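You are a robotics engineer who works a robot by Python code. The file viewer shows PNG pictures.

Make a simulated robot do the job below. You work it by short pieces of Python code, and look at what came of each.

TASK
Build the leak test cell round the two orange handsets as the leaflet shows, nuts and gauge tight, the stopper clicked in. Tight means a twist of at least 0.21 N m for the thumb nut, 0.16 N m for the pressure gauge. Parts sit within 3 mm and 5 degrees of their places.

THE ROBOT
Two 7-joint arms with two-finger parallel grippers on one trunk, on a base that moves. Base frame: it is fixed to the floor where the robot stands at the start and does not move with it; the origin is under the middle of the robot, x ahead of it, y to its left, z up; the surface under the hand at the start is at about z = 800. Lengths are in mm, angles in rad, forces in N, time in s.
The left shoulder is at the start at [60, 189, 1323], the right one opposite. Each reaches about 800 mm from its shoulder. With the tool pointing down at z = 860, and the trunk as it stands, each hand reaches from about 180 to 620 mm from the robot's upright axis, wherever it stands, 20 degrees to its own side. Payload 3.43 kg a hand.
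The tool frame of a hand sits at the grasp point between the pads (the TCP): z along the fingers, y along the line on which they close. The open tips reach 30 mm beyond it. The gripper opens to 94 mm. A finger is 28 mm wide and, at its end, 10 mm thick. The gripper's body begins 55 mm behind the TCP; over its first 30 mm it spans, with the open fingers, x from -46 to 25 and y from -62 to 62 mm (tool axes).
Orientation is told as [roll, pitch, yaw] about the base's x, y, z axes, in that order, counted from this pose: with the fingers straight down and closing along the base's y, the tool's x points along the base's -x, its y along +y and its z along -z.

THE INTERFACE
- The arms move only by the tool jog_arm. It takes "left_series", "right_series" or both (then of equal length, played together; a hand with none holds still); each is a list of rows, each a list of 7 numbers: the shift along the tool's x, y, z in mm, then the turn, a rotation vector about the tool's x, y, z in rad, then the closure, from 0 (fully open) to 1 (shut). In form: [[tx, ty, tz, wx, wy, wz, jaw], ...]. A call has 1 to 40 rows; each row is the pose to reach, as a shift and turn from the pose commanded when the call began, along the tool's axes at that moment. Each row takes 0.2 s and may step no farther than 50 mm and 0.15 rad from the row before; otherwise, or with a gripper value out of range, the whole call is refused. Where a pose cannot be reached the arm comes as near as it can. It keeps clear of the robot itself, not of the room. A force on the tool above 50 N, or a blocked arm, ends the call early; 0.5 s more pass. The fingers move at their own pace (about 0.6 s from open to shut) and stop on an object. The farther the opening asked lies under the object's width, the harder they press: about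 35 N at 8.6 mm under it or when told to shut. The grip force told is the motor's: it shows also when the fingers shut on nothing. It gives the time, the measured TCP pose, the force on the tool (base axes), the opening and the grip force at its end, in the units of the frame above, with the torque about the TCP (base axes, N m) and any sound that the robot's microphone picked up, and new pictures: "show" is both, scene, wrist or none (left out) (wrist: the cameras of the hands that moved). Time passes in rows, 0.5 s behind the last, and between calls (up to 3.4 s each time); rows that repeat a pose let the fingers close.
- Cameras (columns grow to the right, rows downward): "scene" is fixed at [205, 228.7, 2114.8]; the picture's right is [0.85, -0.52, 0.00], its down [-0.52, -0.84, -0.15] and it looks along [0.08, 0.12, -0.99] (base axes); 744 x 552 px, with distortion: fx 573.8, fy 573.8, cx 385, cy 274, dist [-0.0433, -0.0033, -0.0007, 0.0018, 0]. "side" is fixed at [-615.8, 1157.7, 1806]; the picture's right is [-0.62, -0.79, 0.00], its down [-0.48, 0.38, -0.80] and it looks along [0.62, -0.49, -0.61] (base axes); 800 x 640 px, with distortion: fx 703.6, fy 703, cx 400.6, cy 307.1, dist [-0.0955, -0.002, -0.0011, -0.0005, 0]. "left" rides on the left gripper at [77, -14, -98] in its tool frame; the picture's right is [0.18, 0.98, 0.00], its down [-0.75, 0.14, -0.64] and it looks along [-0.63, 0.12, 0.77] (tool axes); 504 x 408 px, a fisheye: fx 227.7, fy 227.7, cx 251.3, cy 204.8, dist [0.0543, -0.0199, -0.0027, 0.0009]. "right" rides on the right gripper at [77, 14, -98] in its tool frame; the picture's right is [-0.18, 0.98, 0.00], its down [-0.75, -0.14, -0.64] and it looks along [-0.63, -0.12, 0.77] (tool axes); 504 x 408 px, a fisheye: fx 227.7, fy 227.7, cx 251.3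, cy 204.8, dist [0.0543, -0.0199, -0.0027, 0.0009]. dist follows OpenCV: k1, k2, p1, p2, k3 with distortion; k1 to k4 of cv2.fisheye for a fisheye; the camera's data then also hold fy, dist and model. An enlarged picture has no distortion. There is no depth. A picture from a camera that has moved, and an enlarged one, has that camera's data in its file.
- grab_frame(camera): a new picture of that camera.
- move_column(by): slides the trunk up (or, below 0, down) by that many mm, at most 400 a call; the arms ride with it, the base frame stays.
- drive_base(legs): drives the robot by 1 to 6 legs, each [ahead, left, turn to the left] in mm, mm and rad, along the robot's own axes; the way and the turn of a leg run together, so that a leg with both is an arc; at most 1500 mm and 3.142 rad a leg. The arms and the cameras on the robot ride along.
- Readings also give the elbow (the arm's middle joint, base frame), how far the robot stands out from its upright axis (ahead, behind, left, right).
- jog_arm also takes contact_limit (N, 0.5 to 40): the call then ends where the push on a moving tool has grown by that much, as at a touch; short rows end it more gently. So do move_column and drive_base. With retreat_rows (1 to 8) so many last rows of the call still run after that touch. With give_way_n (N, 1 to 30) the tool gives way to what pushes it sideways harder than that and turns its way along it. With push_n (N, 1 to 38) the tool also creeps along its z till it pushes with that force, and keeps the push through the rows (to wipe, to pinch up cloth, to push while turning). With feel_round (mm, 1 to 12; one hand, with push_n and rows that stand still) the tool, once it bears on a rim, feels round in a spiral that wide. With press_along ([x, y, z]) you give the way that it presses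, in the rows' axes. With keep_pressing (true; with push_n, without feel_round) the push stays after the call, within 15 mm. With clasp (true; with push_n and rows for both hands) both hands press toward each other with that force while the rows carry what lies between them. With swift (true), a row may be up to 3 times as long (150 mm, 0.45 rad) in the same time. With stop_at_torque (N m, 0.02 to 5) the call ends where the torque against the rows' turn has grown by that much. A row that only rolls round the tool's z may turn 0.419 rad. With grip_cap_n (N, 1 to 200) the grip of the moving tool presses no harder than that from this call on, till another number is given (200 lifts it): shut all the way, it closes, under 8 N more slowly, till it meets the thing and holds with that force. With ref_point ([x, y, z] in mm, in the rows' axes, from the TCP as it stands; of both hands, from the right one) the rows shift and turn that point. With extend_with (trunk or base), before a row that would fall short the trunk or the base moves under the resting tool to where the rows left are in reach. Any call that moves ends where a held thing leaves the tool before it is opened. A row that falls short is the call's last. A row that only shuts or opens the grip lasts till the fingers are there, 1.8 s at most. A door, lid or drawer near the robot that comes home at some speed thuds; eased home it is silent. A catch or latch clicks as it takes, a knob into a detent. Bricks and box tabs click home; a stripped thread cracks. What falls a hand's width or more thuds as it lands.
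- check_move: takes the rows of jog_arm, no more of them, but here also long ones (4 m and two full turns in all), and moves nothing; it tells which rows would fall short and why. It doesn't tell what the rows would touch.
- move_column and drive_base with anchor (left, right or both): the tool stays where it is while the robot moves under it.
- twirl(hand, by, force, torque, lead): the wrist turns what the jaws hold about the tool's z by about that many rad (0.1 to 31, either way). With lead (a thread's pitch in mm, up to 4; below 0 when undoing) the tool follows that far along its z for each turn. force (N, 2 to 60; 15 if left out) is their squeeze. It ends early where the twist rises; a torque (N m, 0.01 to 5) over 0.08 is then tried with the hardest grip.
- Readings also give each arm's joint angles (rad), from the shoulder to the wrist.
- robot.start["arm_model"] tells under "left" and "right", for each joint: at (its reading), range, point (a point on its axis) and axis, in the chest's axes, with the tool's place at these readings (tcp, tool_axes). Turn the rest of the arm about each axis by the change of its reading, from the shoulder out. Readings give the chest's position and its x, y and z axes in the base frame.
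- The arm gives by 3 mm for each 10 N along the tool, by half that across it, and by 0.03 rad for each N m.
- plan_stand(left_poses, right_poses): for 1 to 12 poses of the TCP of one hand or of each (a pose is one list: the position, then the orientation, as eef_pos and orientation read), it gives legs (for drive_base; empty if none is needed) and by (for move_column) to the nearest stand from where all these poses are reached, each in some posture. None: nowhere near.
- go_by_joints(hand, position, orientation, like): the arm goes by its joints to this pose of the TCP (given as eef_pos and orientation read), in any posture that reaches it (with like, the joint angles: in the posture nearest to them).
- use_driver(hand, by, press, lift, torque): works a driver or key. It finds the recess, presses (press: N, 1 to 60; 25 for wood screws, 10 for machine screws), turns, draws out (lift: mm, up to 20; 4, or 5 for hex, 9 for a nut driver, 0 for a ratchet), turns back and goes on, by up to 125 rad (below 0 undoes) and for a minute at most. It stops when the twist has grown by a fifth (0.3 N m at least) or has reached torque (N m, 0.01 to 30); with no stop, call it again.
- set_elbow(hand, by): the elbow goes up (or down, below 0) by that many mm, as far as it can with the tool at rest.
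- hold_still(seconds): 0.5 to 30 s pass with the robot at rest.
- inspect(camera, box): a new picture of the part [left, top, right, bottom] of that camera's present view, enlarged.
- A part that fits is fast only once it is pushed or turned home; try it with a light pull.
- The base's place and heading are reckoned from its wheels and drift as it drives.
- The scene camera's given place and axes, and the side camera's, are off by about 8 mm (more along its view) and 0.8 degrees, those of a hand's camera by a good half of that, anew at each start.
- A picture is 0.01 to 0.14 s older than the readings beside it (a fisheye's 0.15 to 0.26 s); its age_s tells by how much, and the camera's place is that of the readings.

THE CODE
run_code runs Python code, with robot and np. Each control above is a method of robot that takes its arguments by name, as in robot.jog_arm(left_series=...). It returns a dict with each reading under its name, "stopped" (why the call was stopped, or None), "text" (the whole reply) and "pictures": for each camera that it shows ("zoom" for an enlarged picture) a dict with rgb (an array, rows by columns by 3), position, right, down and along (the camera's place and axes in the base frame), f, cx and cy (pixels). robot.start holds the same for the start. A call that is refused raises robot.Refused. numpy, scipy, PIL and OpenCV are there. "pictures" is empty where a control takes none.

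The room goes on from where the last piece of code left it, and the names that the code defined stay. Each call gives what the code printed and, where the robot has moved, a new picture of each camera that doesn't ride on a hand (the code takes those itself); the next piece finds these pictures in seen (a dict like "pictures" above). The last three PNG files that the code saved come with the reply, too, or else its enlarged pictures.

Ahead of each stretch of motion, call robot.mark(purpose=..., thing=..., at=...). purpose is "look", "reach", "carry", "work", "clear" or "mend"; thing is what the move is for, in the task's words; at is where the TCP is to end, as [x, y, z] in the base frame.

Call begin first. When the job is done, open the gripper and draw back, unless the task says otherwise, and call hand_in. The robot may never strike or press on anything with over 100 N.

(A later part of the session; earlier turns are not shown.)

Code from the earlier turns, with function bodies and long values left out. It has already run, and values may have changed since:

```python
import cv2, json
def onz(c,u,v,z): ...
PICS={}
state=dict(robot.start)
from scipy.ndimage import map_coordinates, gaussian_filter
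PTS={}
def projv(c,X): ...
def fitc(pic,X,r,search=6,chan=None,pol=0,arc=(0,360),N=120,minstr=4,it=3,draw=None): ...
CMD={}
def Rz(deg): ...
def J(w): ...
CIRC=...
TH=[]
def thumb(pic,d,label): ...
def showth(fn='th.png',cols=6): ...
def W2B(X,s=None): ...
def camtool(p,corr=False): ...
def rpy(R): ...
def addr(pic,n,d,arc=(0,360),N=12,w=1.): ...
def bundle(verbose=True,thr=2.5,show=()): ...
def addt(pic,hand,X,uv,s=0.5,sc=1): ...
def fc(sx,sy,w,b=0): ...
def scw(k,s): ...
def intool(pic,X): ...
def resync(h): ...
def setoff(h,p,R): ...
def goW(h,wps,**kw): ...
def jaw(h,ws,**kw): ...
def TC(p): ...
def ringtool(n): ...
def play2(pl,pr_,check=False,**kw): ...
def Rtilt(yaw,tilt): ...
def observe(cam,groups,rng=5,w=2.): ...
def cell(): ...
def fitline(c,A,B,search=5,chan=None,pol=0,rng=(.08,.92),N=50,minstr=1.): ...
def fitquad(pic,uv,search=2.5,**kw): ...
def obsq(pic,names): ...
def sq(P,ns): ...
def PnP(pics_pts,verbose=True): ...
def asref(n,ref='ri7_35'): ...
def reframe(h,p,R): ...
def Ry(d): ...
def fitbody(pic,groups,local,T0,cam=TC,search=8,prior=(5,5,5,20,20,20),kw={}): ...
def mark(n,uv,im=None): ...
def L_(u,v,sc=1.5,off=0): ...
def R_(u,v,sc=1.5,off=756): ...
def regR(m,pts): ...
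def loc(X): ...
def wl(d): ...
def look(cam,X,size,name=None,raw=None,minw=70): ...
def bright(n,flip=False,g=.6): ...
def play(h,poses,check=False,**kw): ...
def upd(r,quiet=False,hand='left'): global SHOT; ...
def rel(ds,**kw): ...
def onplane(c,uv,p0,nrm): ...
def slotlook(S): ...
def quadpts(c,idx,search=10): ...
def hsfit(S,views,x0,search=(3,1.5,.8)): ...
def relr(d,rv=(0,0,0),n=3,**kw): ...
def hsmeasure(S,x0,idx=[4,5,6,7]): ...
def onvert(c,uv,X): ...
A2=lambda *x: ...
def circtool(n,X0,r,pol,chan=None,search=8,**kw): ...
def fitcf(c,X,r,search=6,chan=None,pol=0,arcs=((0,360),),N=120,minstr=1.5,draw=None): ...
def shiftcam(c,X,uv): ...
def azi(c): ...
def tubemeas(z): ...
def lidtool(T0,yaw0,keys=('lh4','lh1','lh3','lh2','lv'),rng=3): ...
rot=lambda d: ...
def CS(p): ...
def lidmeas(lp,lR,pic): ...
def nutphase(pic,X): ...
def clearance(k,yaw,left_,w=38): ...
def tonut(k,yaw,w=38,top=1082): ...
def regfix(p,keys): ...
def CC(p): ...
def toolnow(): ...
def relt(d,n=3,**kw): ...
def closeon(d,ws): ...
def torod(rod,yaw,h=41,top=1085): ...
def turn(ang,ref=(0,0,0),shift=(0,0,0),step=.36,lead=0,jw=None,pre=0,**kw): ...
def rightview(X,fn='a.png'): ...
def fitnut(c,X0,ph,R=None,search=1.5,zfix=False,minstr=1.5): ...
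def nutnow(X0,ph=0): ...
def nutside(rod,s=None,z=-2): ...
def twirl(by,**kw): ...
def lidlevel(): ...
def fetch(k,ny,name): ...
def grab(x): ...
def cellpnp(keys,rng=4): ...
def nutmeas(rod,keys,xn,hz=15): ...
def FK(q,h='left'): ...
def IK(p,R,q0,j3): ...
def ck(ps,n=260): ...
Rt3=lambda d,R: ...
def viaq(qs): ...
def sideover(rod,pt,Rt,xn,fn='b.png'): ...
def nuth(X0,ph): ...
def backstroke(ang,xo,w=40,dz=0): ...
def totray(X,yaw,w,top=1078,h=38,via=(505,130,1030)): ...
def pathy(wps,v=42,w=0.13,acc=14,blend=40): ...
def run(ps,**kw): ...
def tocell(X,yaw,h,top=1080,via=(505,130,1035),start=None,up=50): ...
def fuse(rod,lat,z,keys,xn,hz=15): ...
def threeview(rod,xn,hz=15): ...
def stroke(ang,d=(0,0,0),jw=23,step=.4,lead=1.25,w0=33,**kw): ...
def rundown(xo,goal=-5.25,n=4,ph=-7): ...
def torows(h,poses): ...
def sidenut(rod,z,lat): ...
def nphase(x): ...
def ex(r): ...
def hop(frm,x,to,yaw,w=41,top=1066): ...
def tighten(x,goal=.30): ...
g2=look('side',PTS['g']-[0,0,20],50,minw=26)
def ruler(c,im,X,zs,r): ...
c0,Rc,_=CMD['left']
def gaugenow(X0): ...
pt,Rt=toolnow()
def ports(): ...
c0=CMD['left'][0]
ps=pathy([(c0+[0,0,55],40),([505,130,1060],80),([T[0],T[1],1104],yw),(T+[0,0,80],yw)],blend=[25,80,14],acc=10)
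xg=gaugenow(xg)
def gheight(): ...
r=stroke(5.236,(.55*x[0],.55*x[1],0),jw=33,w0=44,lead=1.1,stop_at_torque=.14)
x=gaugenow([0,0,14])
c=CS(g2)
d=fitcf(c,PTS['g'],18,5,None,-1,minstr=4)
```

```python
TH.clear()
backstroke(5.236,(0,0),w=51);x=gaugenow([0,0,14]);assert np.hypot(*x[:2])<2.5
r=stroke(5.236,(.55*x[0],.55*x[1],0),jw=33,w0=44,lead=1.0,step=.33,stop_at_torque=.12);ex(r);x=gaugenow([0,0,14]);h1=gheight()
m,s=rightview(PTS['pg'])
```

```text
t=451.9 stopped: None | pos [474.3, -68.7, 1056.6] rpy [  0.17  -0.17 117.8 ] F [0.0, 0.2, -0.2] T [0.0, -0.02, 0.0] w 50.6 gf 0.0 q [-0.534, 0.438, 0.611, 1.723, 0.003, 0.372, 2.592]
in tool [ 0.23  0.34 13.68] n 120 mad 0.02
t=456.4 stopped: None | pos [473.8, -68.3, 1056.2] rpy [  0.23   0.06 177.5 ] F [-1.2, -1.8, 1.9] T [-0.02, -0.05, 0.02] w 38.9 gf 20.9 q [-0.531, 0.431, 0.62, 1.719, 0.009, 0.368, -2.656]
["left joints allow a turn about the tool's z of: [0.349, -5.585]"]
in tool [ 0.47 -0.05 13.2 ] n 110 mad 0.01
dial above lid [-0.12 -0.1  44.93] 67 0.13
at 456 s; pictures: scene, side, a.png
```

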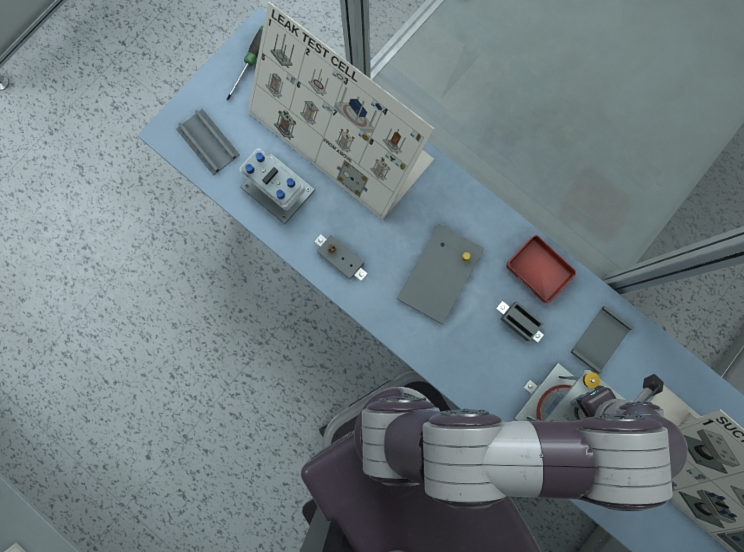

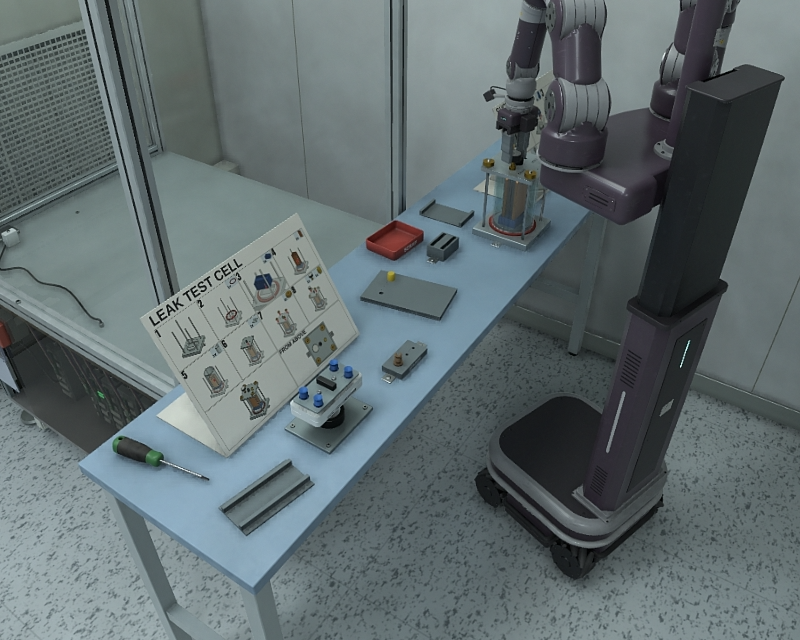

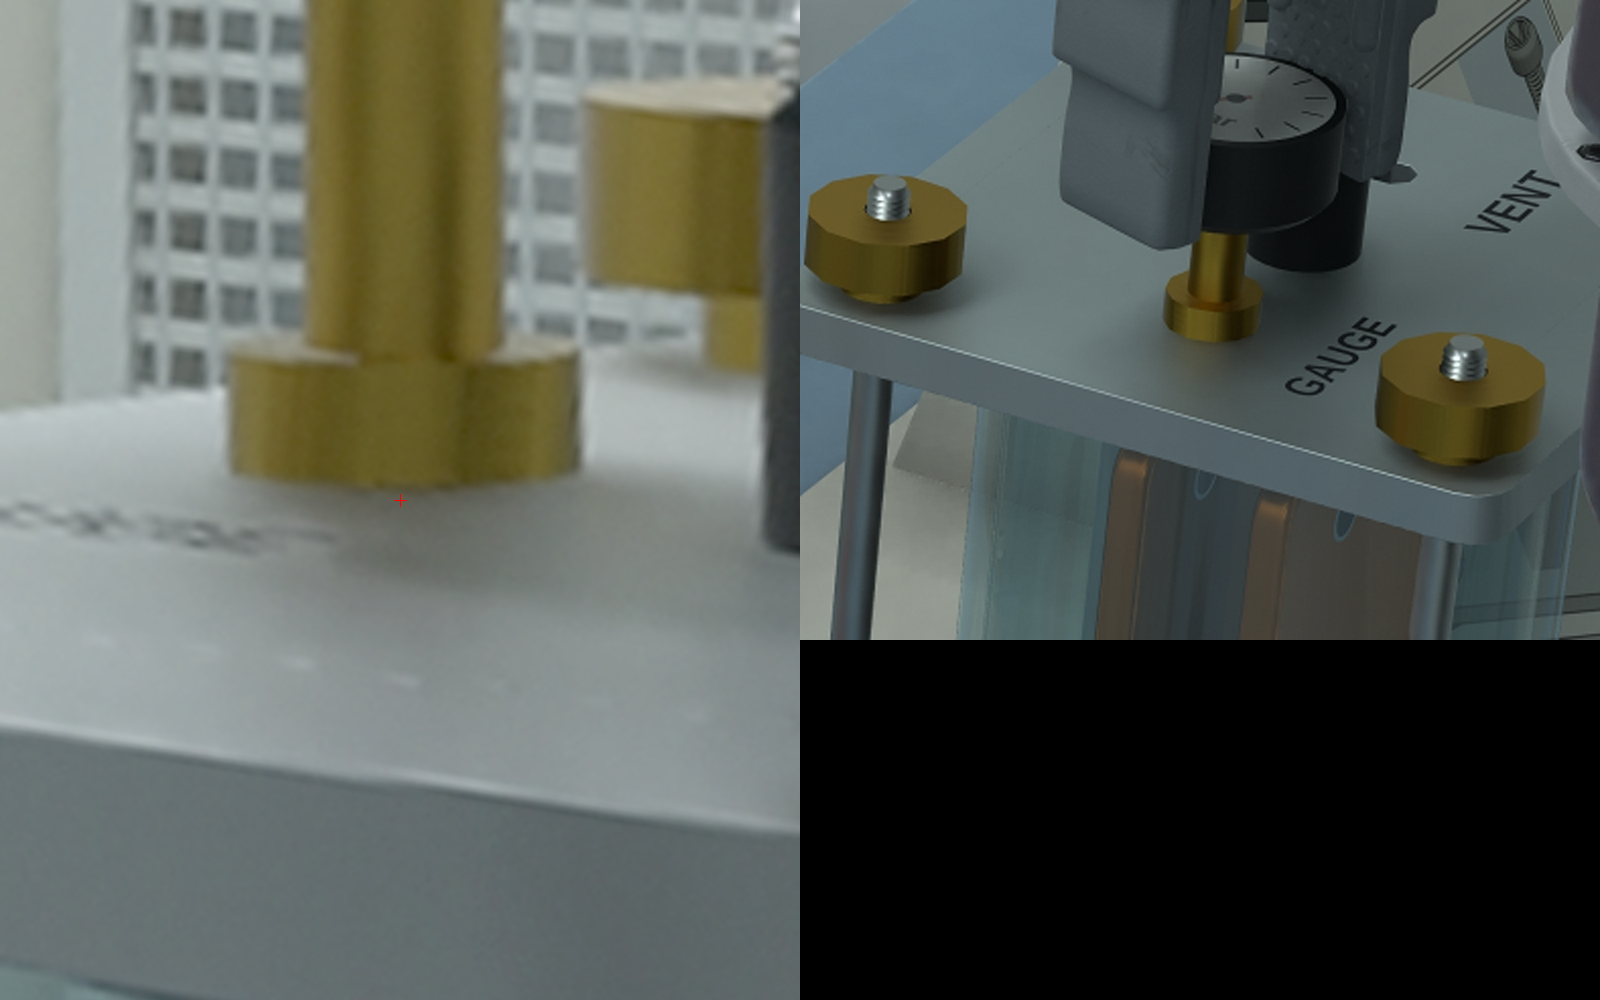

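```python
TH.clear()
def needle(x):
    pt,Rt=toolnow();q=look('left',pt+Rt@x,56,minw=36);c=TC(q);im=PICS[q]['rgb'].astype(float);a=np.radians(np.arange(0,360,.25));rr=np.linspace(5,12,15)
    P=x+np.stack([np.outer(np.cos(a),rr),np.outer(np.sin(a),rr),np.zeros((len(a),15))],-1);uv=projv(c,P.reshape(-1,3))
    v=map_coordinates(im[...,0]-im[...,1],[uv[:,1],uv[:,0]],order=1).reshape(len(a),15).mean(1);v=np.clip(v-(v.max()+np.median(v))/2,0,None);t=np.degrees(np.angle((v*np.exp(1j*a)).sum()))
    print('needle in tool %.1f world %.1f'%(t,(rpy(Rt)[2]+180-t)%360))
backstroke(5.236,(0,0),w=51,dz=-.6);x=gaugenow([0,0,14]);needle(x);assert np.hypot(*x[:2])<2.5
r=stroke(4.4,(.55*x[0],.55*x[1],0),jw=31,w0=44,lead=1.0,step=.12,stop_at_torque=.16);ex(r);x=gaugenow([0,0,14]);needle(x);h1=gheight()
if r['stopped']:
    r=turn(.08,step=.04,stop_at_torque=.5);ex(r);needle(x)
m,s=rightview(PTS['pg'])
```

```text
t=460.3 stopped: None | pos [474.8, -68.7, 1057.0] rpy [  0.17   0.   117.91] F [0.2, 0.0, -0.7] T [0.0, 0.04, -0.01] w 50.7 gf 0.1 q [-0.531, 0.429, 0.618, 1.716, 0.009, 0.379, 2.587]
in tool [ 0.12  0.12 14.59] n 120 mad 0.01
needle in tool -123.9 world 62.2
t=466.7 stopped: stopped in row 28 (left hand): the torque grew by the amount asked; the commanded pose is now the measured one | pos [474.6, -68.2, 1056.7] rpy [  0.17   0.06 -47.5 ] F [-1.1, -1.7, -0.4] T [-0.07, -0.03, -0.21] w 38.2 gf 28.3 q [-0.534, 0.431, 0.62, 1.716, -0.002, 0.374, -0.286]
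["left joints allow a turn about the tool's z of: [2.618, -3.142]", 'stopped in row 28 (left hand): the torque grew by the amount asked; the commanded pose is now the measured one']
in tool [ 0.34 -0.05 14.39] n 110 mad 0.01
needle in tool -123.4 world 256.4
dial above lid [-0.15 -0.13 44.47] 120 0.19
t=467.5 stopped: None | pos [474.6, -68.3, 1056.6] rpy [  0.17  -0.11 -51.39] F [-2.1, -0.1, 0.0] T [-0.07, -0.05, 0.26] w 38.2 gf 28.2 q [-0.534, 0.431, 0.62, 1.716, -0.003, 0.374, -0.354]
["left joints allow a turn about the tool's z of: [2.618, -3.316]"]
needle in tool -123.1 world 252.1
at 467 s; pictures: scene, side, a.png
```

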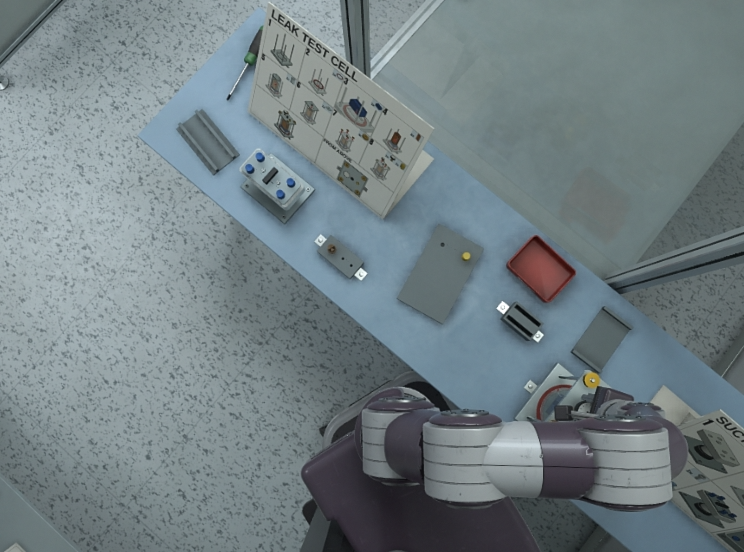

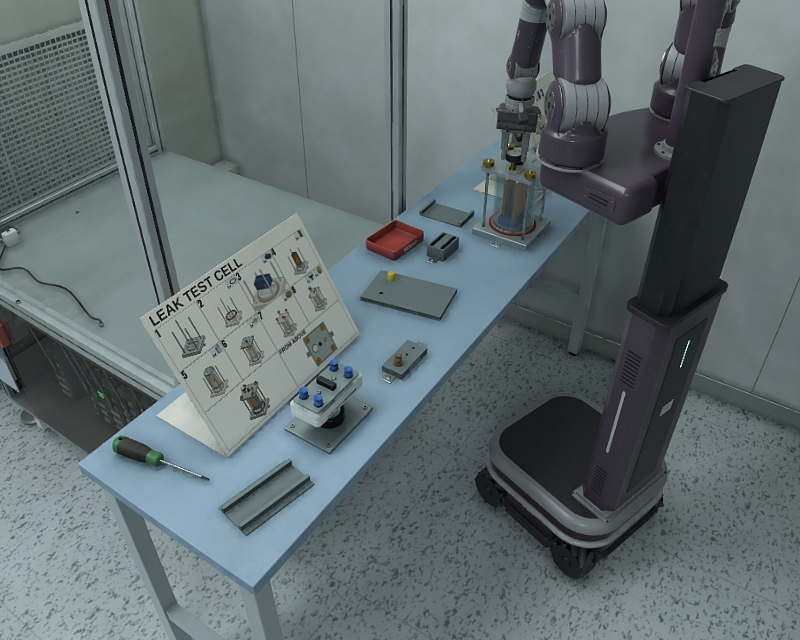

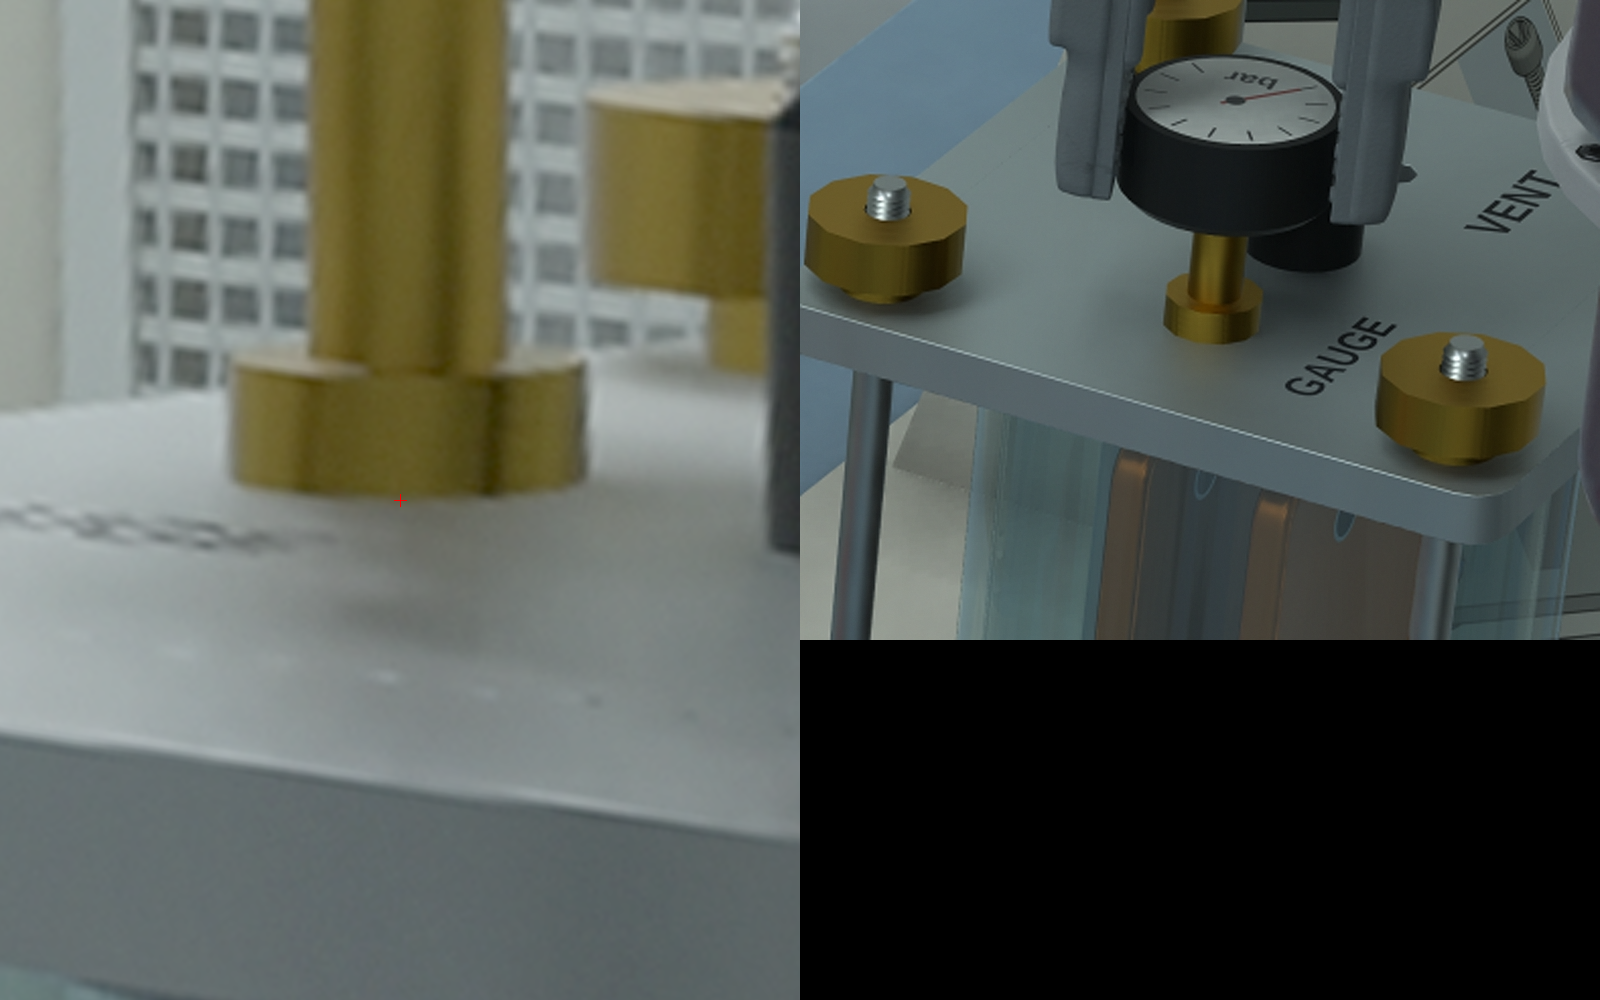

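```python
TH.clear();S=PTS['st'];print(CIRC.get('st'))
s=look('scene',S,30,minw=24);d=fitcf(CC(s),S,7,8,None,0);print('stopper moved by',d['X']-S,d['n'],d['mad']);assert np.linalg.norm(d['X']-S)<2 and d['n']>80
pt,Rt=toolnow();reframe('left',PTS['pg']+[0,0,44.6]-Rt@x,Ry(-.6)@Rt)
c0,Rc,_=CMD['left'];CMD['left'][2]=J(53)
robot.mark(purpose='reach',thing='stopper',at=[float(v) for v in S+[0,0,16]])
ps=[(c0,Rc,J(53))]+pathy([(c0+[0,0,1092-c0[2]],-52),([487,0,1085],-53,J(53)),([505,130,1030],-54,J(32)),(S+[0,0,85],-55),(S+[0,0,36],-55)],blend=[14,30,60,30])
print(np.round([np.r_[p[0],rpy(p[1])[2],94.2*(1-p[2])] for p in ps]));r=run(ps)
def stopnow(X0):
    pt,Rt=toolnow();q=look('left',pt+Rt@np.array(X0,float),36,minw=36);c=TC(q);im=bright(q).copy();X=np.array(X0,float)
    g=np.sqrt(np.sqrt(sum(gaussian_filter(im[...,k].astype(float),2,order=o)**2 for k in range(3) for o in((0,1),(1,0)))));b=np.linspace(0,2*np.pi,60,endpoint=False);U=np.c_[np.cos(b),np.sin(b),0*b]
    pm=c['f']/np.linalg.norm(X-c['position']);gr=np.arange(-4*pm,4*pm,2.);Sg=np.stack(np.meshgrid(gr,gr),-1).reshape(-1,1,2);uv=projv(c,X+RS*U)+Sg
    sc=np.sort(map_coordinates(g,[uv[...,1],uv[...,0]],order=1),1)[:,:50].mean(1);X=onz(c,*(projv(c,X)[0]+Sg[sc.argmax(),0]),X[2])
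    X=circtool(q,X,RS,0,search=4,minstr=.8)
    for u in projv(c,X+RS*U): cv2.circle(im,tuple(int(round(v)) for v in u),1,(0,160,0),-1)
    for u in projv(c,X+[0,0,20]+8.75*U): cv2.circle(im,tuple(int(round(v)) for v in u),1,(255,0,0),-1)
    TH.append(im);return X
RS=CIRC['st'][0] if 'st' in CIRC else 7.
pt,Rt=toolnow();print(Rt.T@(S-pt),rpy(Rt));xs=stopnow(Rt.T@(S-pt));showth()
```

```text
None
stopper moved by [-0.33  0.08  0.  ] 49 0.4659981891053861
Traceback (most recent call last):
  File "code145", line 2, in <module>
    s=look('scene',S,30,minw=24);d=fitcf(CC(s),S,7,8,None,0);print('stopper moved by',d['X']-S,d['n'],d['mad']);assert np.linalg.norm(d['X']-S)<2 and d['n']>80
                                                                                                                       ^^^^^^^^^^^^^^^^^^^^^^^^^^^^^^^^^^^^^^^^
AssertionError
at 467 s; pictures: 955_zoom.png
```

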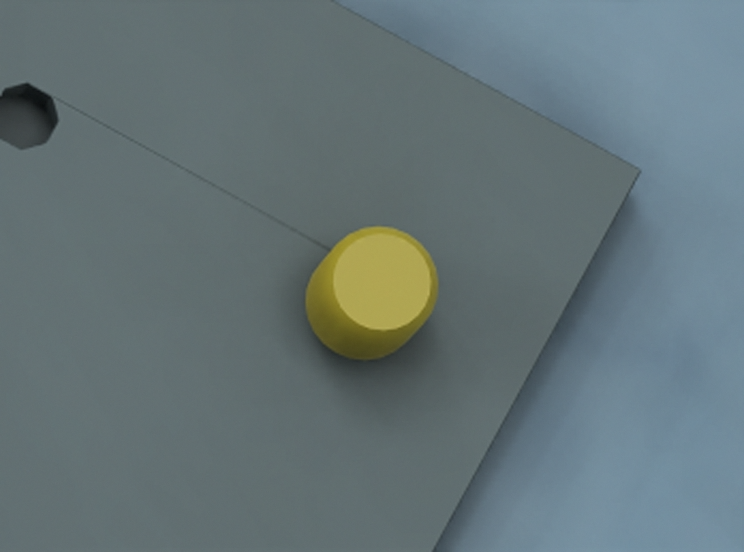

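```python
c=CC(s);d=fitc(c,S,7.4,5,chan=None,pol=-1,minstr=.5);d=fitc(c,d['X'],d['r'],3,chan=None,pol=-1,minstr=.5);print(d['X']-S,d['r'],d['n'],d['mad']);RS=round(d['r']*4)/4;print('RS',RS);assert np.linalg.norm(d['X']-S)<2
pt,Rt=toolnow();reframe('left',PTS['pg']+[0,0,44.6]-Rt@x,Ry(-.6)@Rt)
c0,Rc,_=CMD['left'];CMD['left'][2]=J(53)
robot.mark(purpose='reach',thing='stopper',at=[float(v) for v in S+[0,0,16]])
ps=[(c0,Rc,J(53))]+pathy([(c0+[0,0,1092-c0[2]],-52),([487,0,1085],-53,J(53)),([505,130,1030],-54,J(32)),(S+[0,0,85],-55),(S+[0,0,36],-55)],blend=[14,30,60,30])
print(np.round([np.r_[p[0],rpy(p[1])[2],94.2*(1-p[2])] for p in ps]));r=run(ps)
def stopnow(X0):
    pt,Rt=toolnow();q=look('left',pt+Rt@np.array(X0,float),36,minw=36);c=TC(q);im=bright(q).copy();X=np.array(X0,float)
    g=np.sqrt(np.sqrt(sum(gaussian_filter(im[...,k].astype(float),2,order=o)**2 for k in range(3) for o in((0,1),(1,0)))));b=np.linspace(0,2*np.pi,60,endpoint=False);U=np.c_[np.cos(b),np.sin(b),0*b]
    pm=c['f']/np.linalg.norm(X-c['position']);gr=np.arange(-4*pm,4*pm,2.);Sg=np.stack(np.meshgrid(gr,gr),-1).reshape(-1,1,2);uv=projv(c,X+RS*U)+Sg
    sc=np.sort(map_coordinates(g,[uv[...,1],uv[...,0]],order=1),1)[:,:50].mean(1);X=onz(c,*(projv(c,X)[0]+Sg[sc.argmax(),0]),X[2])
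    X=circtool(q,X,RS,0,search=4,minstr=.8)
    for u in projv(c,X+RS*U): cv2.circle(im,tuple(int(round(v)) for v in u),1,(0,160,0),-1)
    for u in projv(c,X+[0,0,20]+9*U): cv2.circle(im,tuple(int(round(v)) for v in u),1,(255,0,0),-1)
    TH.append(im);return X
pt,Rt=toolnow();print(Rt.T@(S-pt),rpy(Rt));xs=stopnow(Rt.T@(S-pt));showth()
```

```text
[ 0.16 -0.15  0.  ] 7.476020639332669 120 0.017857449787340496
RS 7.5
[[ 475.  -67. 1057.  -52.   53.]
 [ 475.  -67. 1066.  -52.   53.]
 [ 476.  -62. 1089.  -52.   53.]
 [ 482.  -26. 1088.  -53.   53.]
 [ 489.   15. 1078.  -53.   50.]
 [ 494.   53. 1063.  -53.   44.]
 [ 499.   91. 1046.  -54.   38.]
 [ 502.  129. 1028.  -54.   34.]
 [ 502.  165. 1007.  -54.   32.]
 [ 500.  200.  985.  -54.   32.]
 [ 497.  235.  962.  -55.   32.]
 [ 494.  270.  940.  -55.   32.]
 [ 492.  300.  915.  -55.   32.]
 [ 491.  308.  888.  -55.   32.]
 [ 491.  308.  872.  -55.   32.]
 [ 491.  308.  866.  -55.   32.]]
16 rows every row is in reach
t=472.0 stopped: None | pos [492.6, 304.0, 865.9] rpy [ -0.34   0.06 -55.12] F [0.2, 0.5, -0.7] T [0.0, 0.01, -0.03] w 31.4 gf 0.0 q [0.543, 1.051, 0.658, 1.25, -0.009, 0.188, -1.489]
["left joints allow a turn about the tool's z of: [1.396, -4.538]"]
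[ 2.02  1.89 36.78] [ -0.34   0.12 -54.67]
in tool [ 0.24  0.93 35.61] n 94 mad 0.02
at 472 s; pictures: scene, side, th.png
```

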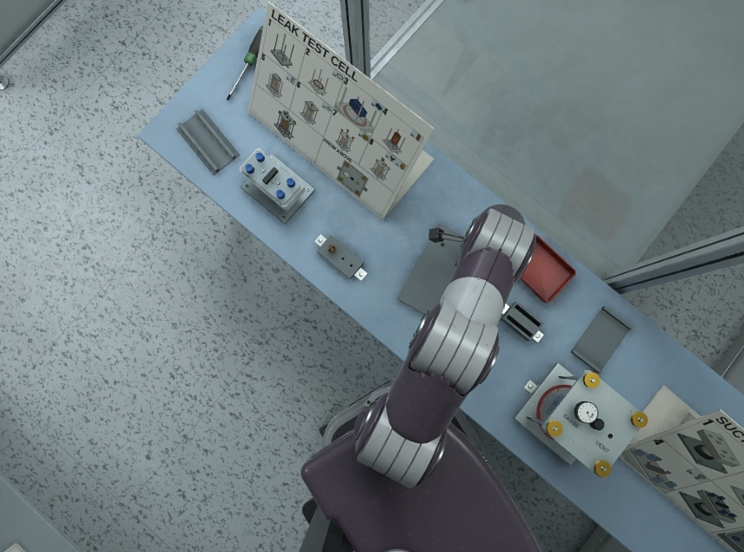

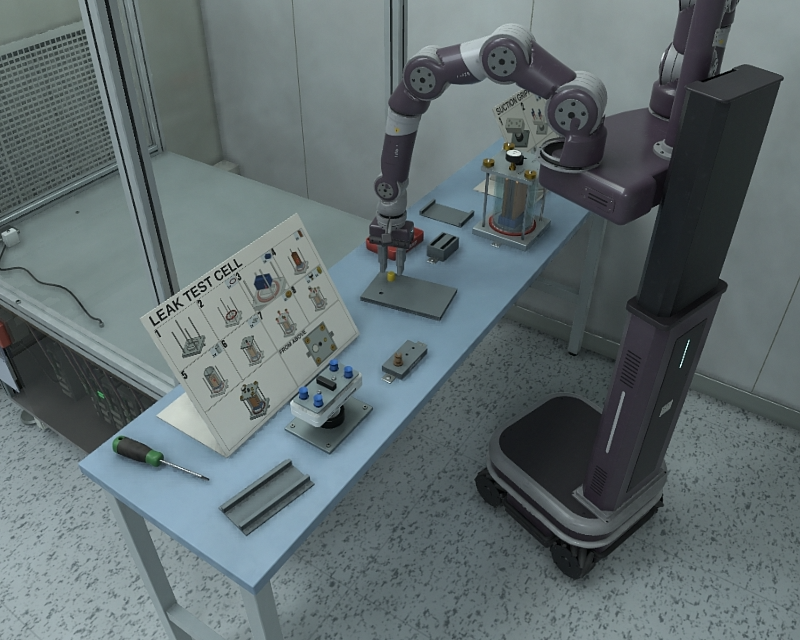

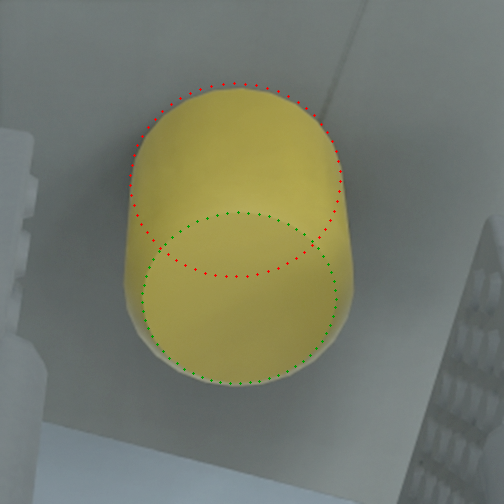

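```python
TH.clear();r=relt((xs[0]*.6,xs[1]*.6,xs[2]-15.7),4,contact_limit=4);xs=stopnow([0,0,16])
assert not r['stopped'] and np.hypot(*xs[:2])<2 and 13<xs[2]<18.5
r=closeon((xs[0]*.5,xs[1]*.5,0),[23,10,10]);xs=stopnow(xs);pt,Rt=toolnow();print(rpy(Rt));showth()
assert state['left_grasp_force']>15 and 14<state['left_grip_width']<19 and np.hypot(*xs[:2])<2
reframe('left',S-Rt@xs,Rt)
yw=-55;T=PTS['pv']+[-.35,-.15,0]-Rz(yw)@np.r_[xs[:2],0];c0=CMD['left'][0]
ps=pathy([(c0+[0,0,55],yw),([505,110,1075],yw),([503,-20,1104],yw),([T[0],T[1],1102],yw),(T+[0,0,53],yw)],blend=[25,80,50,22],acc=10)
print(np.round([np.r_[p[0],rpy(p[1])[2]] for p in ps]))
robot.mark(purpose='carry',thing='stopper',at=[float(v) for v in T+[0,0,36]])
r=run(ps);xs=stopnow(xs);m,s=rightview(PTS['pv']);showth()
```

```text
t=473.4 stopped: None | pos [492.2, 305.3, 847.3] rpy [ -0.34   0.06 -55.12] F [0.9, 0.3, 0.4] T [0.01, 0.01, 0.0] w 31.4 gf 0.0 q [0.546, 1.121, 0.648, 1.196, -0.007, 0.183, -1.492]
in tool [ 0.15  1.03 16.38] n 109 mad 0.02
t=474.4 stopped: None | pos [492.1, 305.8, 847.8] rpy [  0.23   0.   -55.  ] F [-0.2, 0.8, 0.0] T [0.01, 0.02, 0.02] w 16.6 gf 25.7 q [0.548, 1.115, 0.651, 1.203, 0.007, 0.168, -1.51]
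    {'left_mean force': [-0.02, -0.06, -0.12]}
in tool [-0.11 -0.27 15.19] n 101 mad 0.04
[  0.15  -0.15 -54.77]
[[ 491.  308.  852.  -55.]
 [ 491.  308.  868.  -55.]
 [ 492.  306.  893.  -55.]
 [ 493.  286.  920.  -55.]
 [ 495.  256.  946.  -55.]
 [ 497.  227.  972.  -55.]
 [ 499.  197.  998.  -55.]
 [ 501.  168. 1024.  -55.]
 [ 503.  137. 1048.  -55.]
 [ 504.  103. 1068.  -55.]
 [ 504.   67. 1083.  -55.]
 [ 504.   29. 1093.  -55.]
 [ 503.  -10. 1100.  -55.]
 [ 502.  -49. 1103.  -55.]
 [ 500.  -88. 1103.  -55.]
 [ 499. -122. 1102.  -55.]
 [ 498. -138. 1084.  -55.]
 [ 498. -138. 1066.  -55.]
 [ 498. -138. 1055.  -55.]
 [ 498. -138. 1051.  -55.]]
20 rows every row is in reach
t=479.4 stopped: None | pos [497.8, -141.4, 1051.6] rpy [  0.     0.11 -55.41] F [0.1, -1.1, -0.2] T [-0.05, -0.01, 0.03] w 16.6 gf 24.7 q [-0.656, 0.599, 0.536, 1.487, 0.0, 0.522, -0.304]
["left joints allow a turn about the tool's z of: [2.618, -3.316]"]
in tool [-0.62 -0.17 15.94] n 93 mad 0.03
at 479 s; pictures: scene, side, a.png, th.png
```

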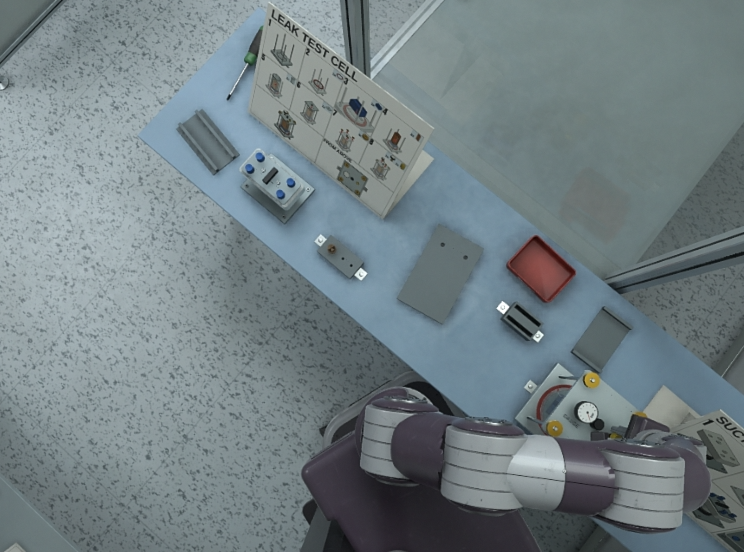

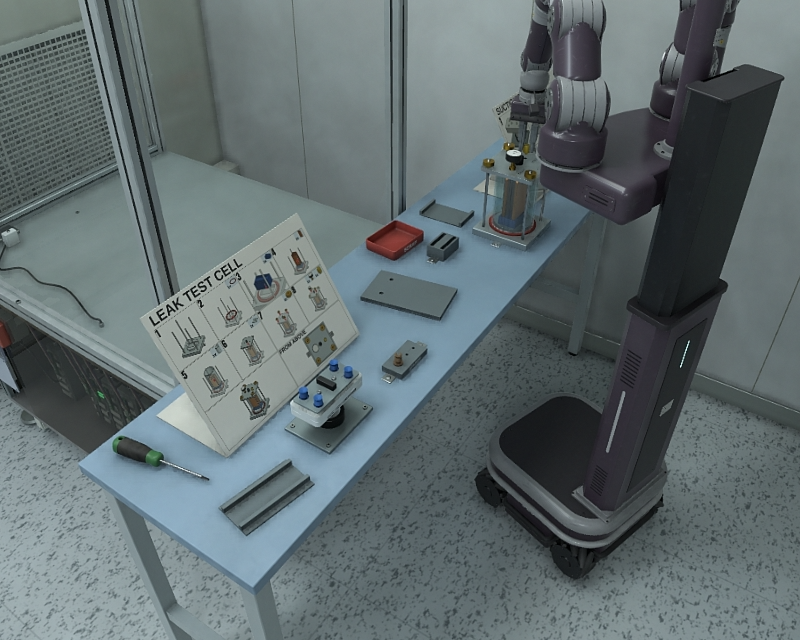

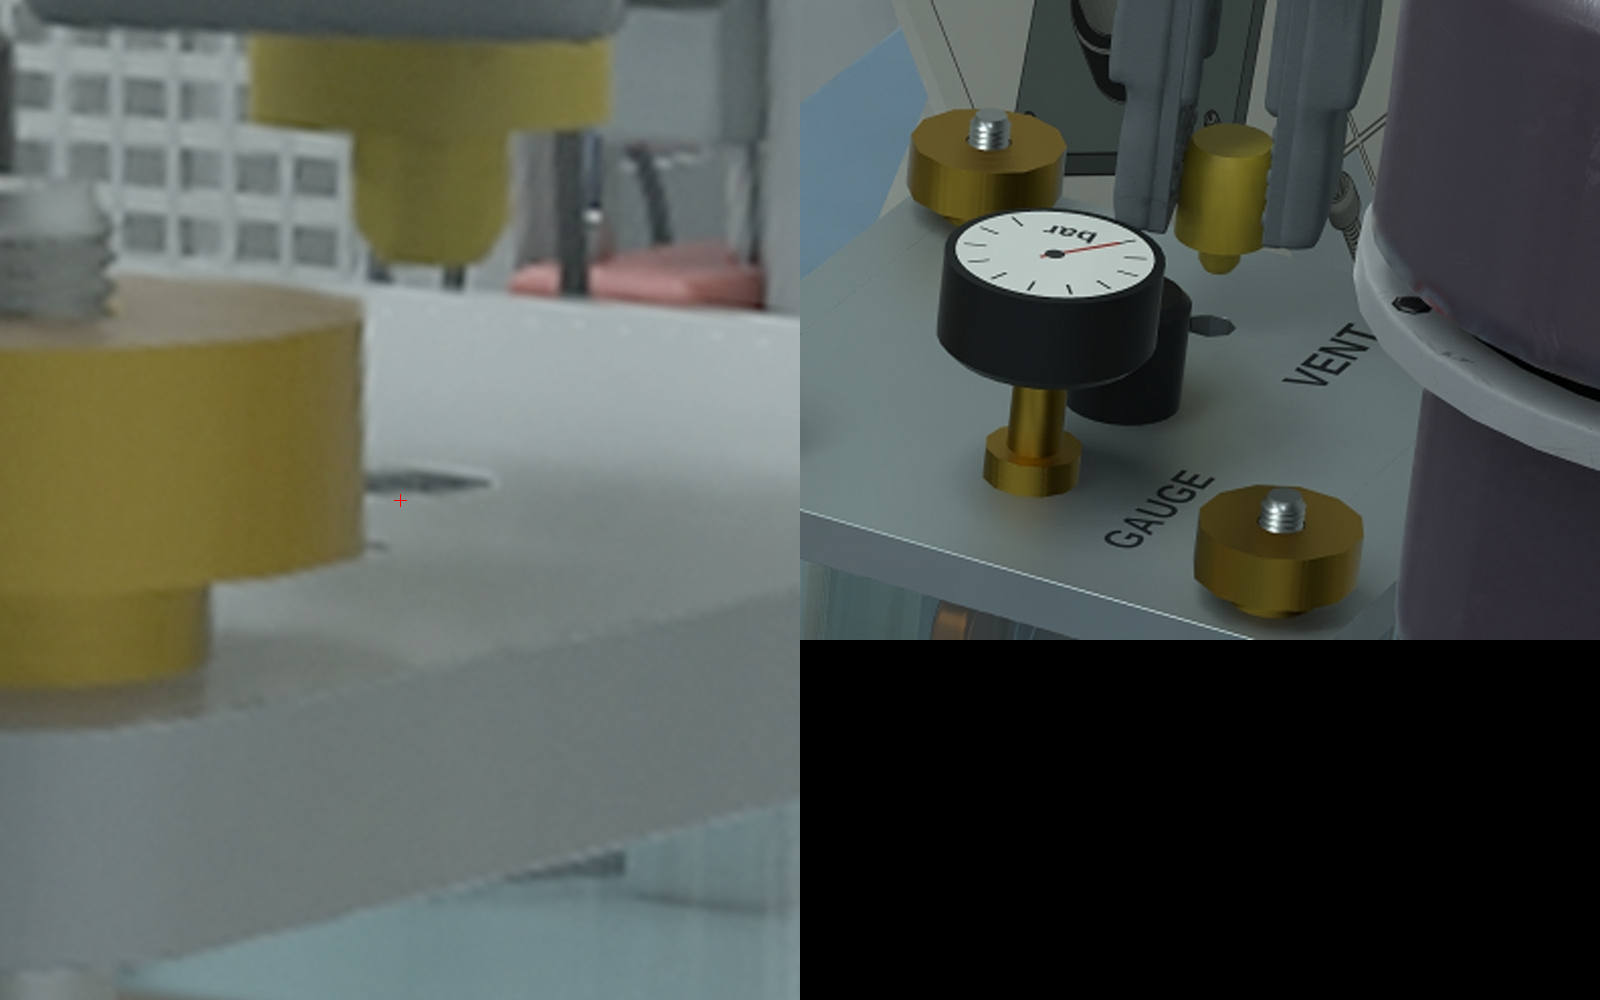

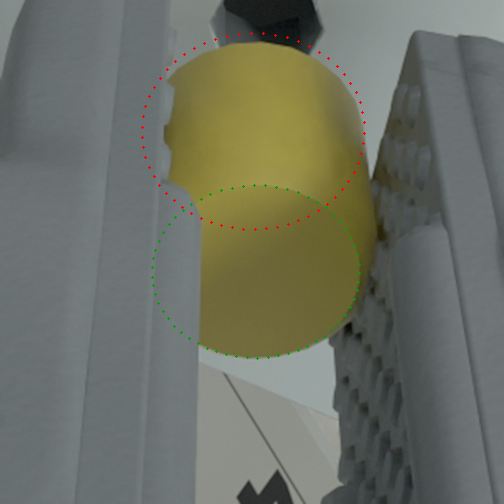

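```python
d=np.array([-.2,1.6,-9.5])
r=rel([d*np.array([.7,.7,.35]),d*np.array([1,1,.78]),d]);m,s=rightview(PTS['pv'])
```

```text
t=480.3 stopped: None | pos [496.6, -139.3, 1043.1] rpy [  0.     0.11 -55.41] F [0.3, 0.5, 0.7] T [0.02, 0.02, 0.02] w 16.6 gf 24.7 q [-0.654, 0.616, 0.546, 1.482, -0.002, 0.499, -0.304]
at 480 s; pictures: scene, side, a.png
```

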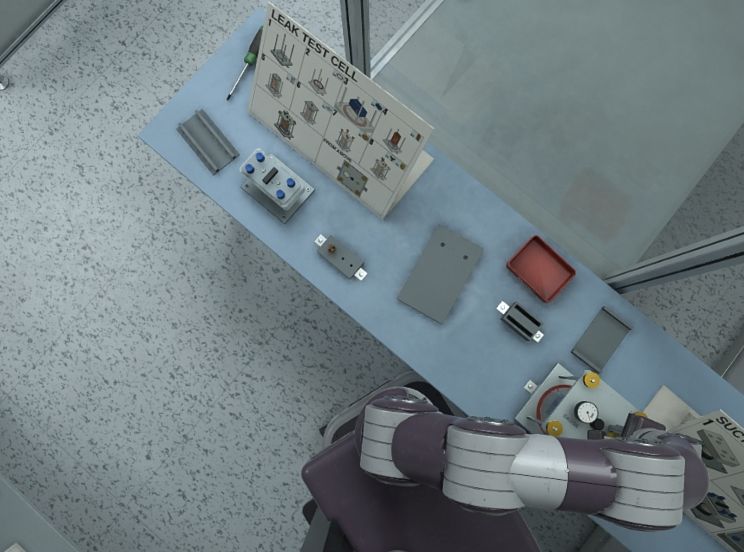

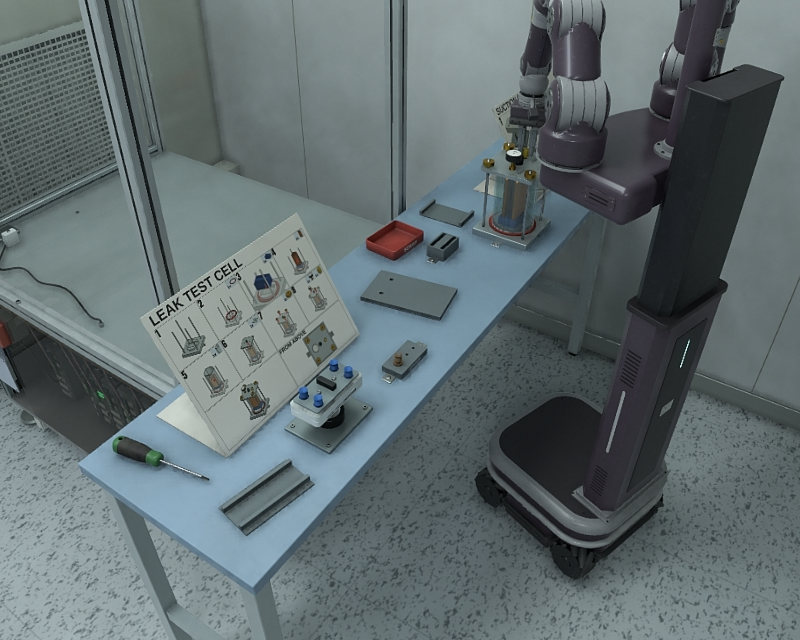

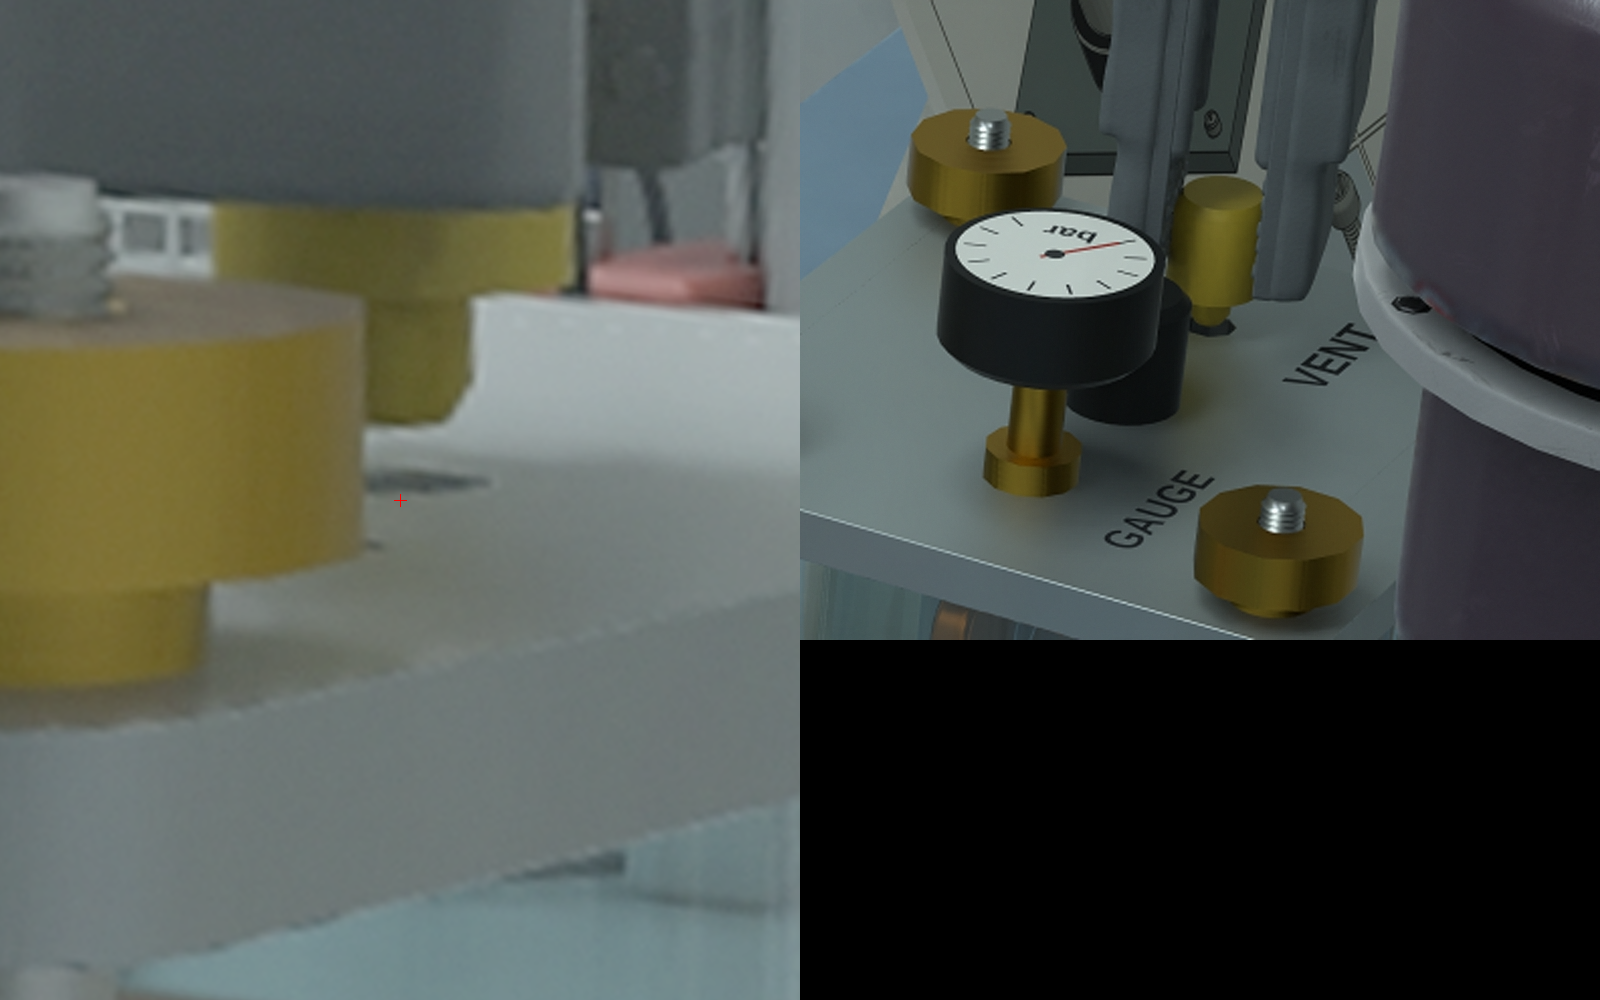

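```python
TH.clear()
robot.mark(purpose='work',thing='stopper',at=[float(v) for v in PTS['pv']+[0,0,35]])
CMD['left'][2]=J(6);z0=state['left_eef_pos'][2]
r=rel([[0,0,-2],[0,0,-4],[0,0,-6]],contact_limit=5);ex(r)
if z0-state['left_eef_pos'][2]>3.8:
    r=rel([[0,0,0]]*8,push_n=20);ex(r)
xs=stopnow(xs);m,s=rightview(PTS['pv']);showth()
```

```text
t=481.3 stopped: None | pos [497.5, -139.0, 1036.2] rpy [  0.     0.11 -55.41] F [-0.1, -1.2, -0.3] T [-0.07, 0.01, 0.01] w 16.6 gf 25.1 q [-0.653, 0.632, 0.55, 1.473, 0.0, 0.489, -0.307]
["left joints allow a turn about the tool's z of: [2.618, -3.316]"]
t=483.1 stopped: None | pos [497.0, -139.6, 1033.6] rpy [  0.23  -0.06 -55.29] F [-0.5, 2.0, 17.8] T [-0.04, -0.03, 0.04] w 16.6 gf 25.3 q [-0.654, 0.644, 0.552, 1.463, -0.002, 0.482, -0.302]
    {'left_mean force': [-0.4, 0.74, 16.44], 'heard': 'snap'}
['left_mean force: [-0.4, 0.74, 16.44]', 'right_mean force: [-0.05, 0.0, 0.03]', "left joints allow a turn about the tool's z of: [2.618, -3.316]", 'heard: snap']
in tool [-1.44  0.06 16.32] n 102 mad 0.02
at 483 s; pictures: scene, side, a.png, th.png
```

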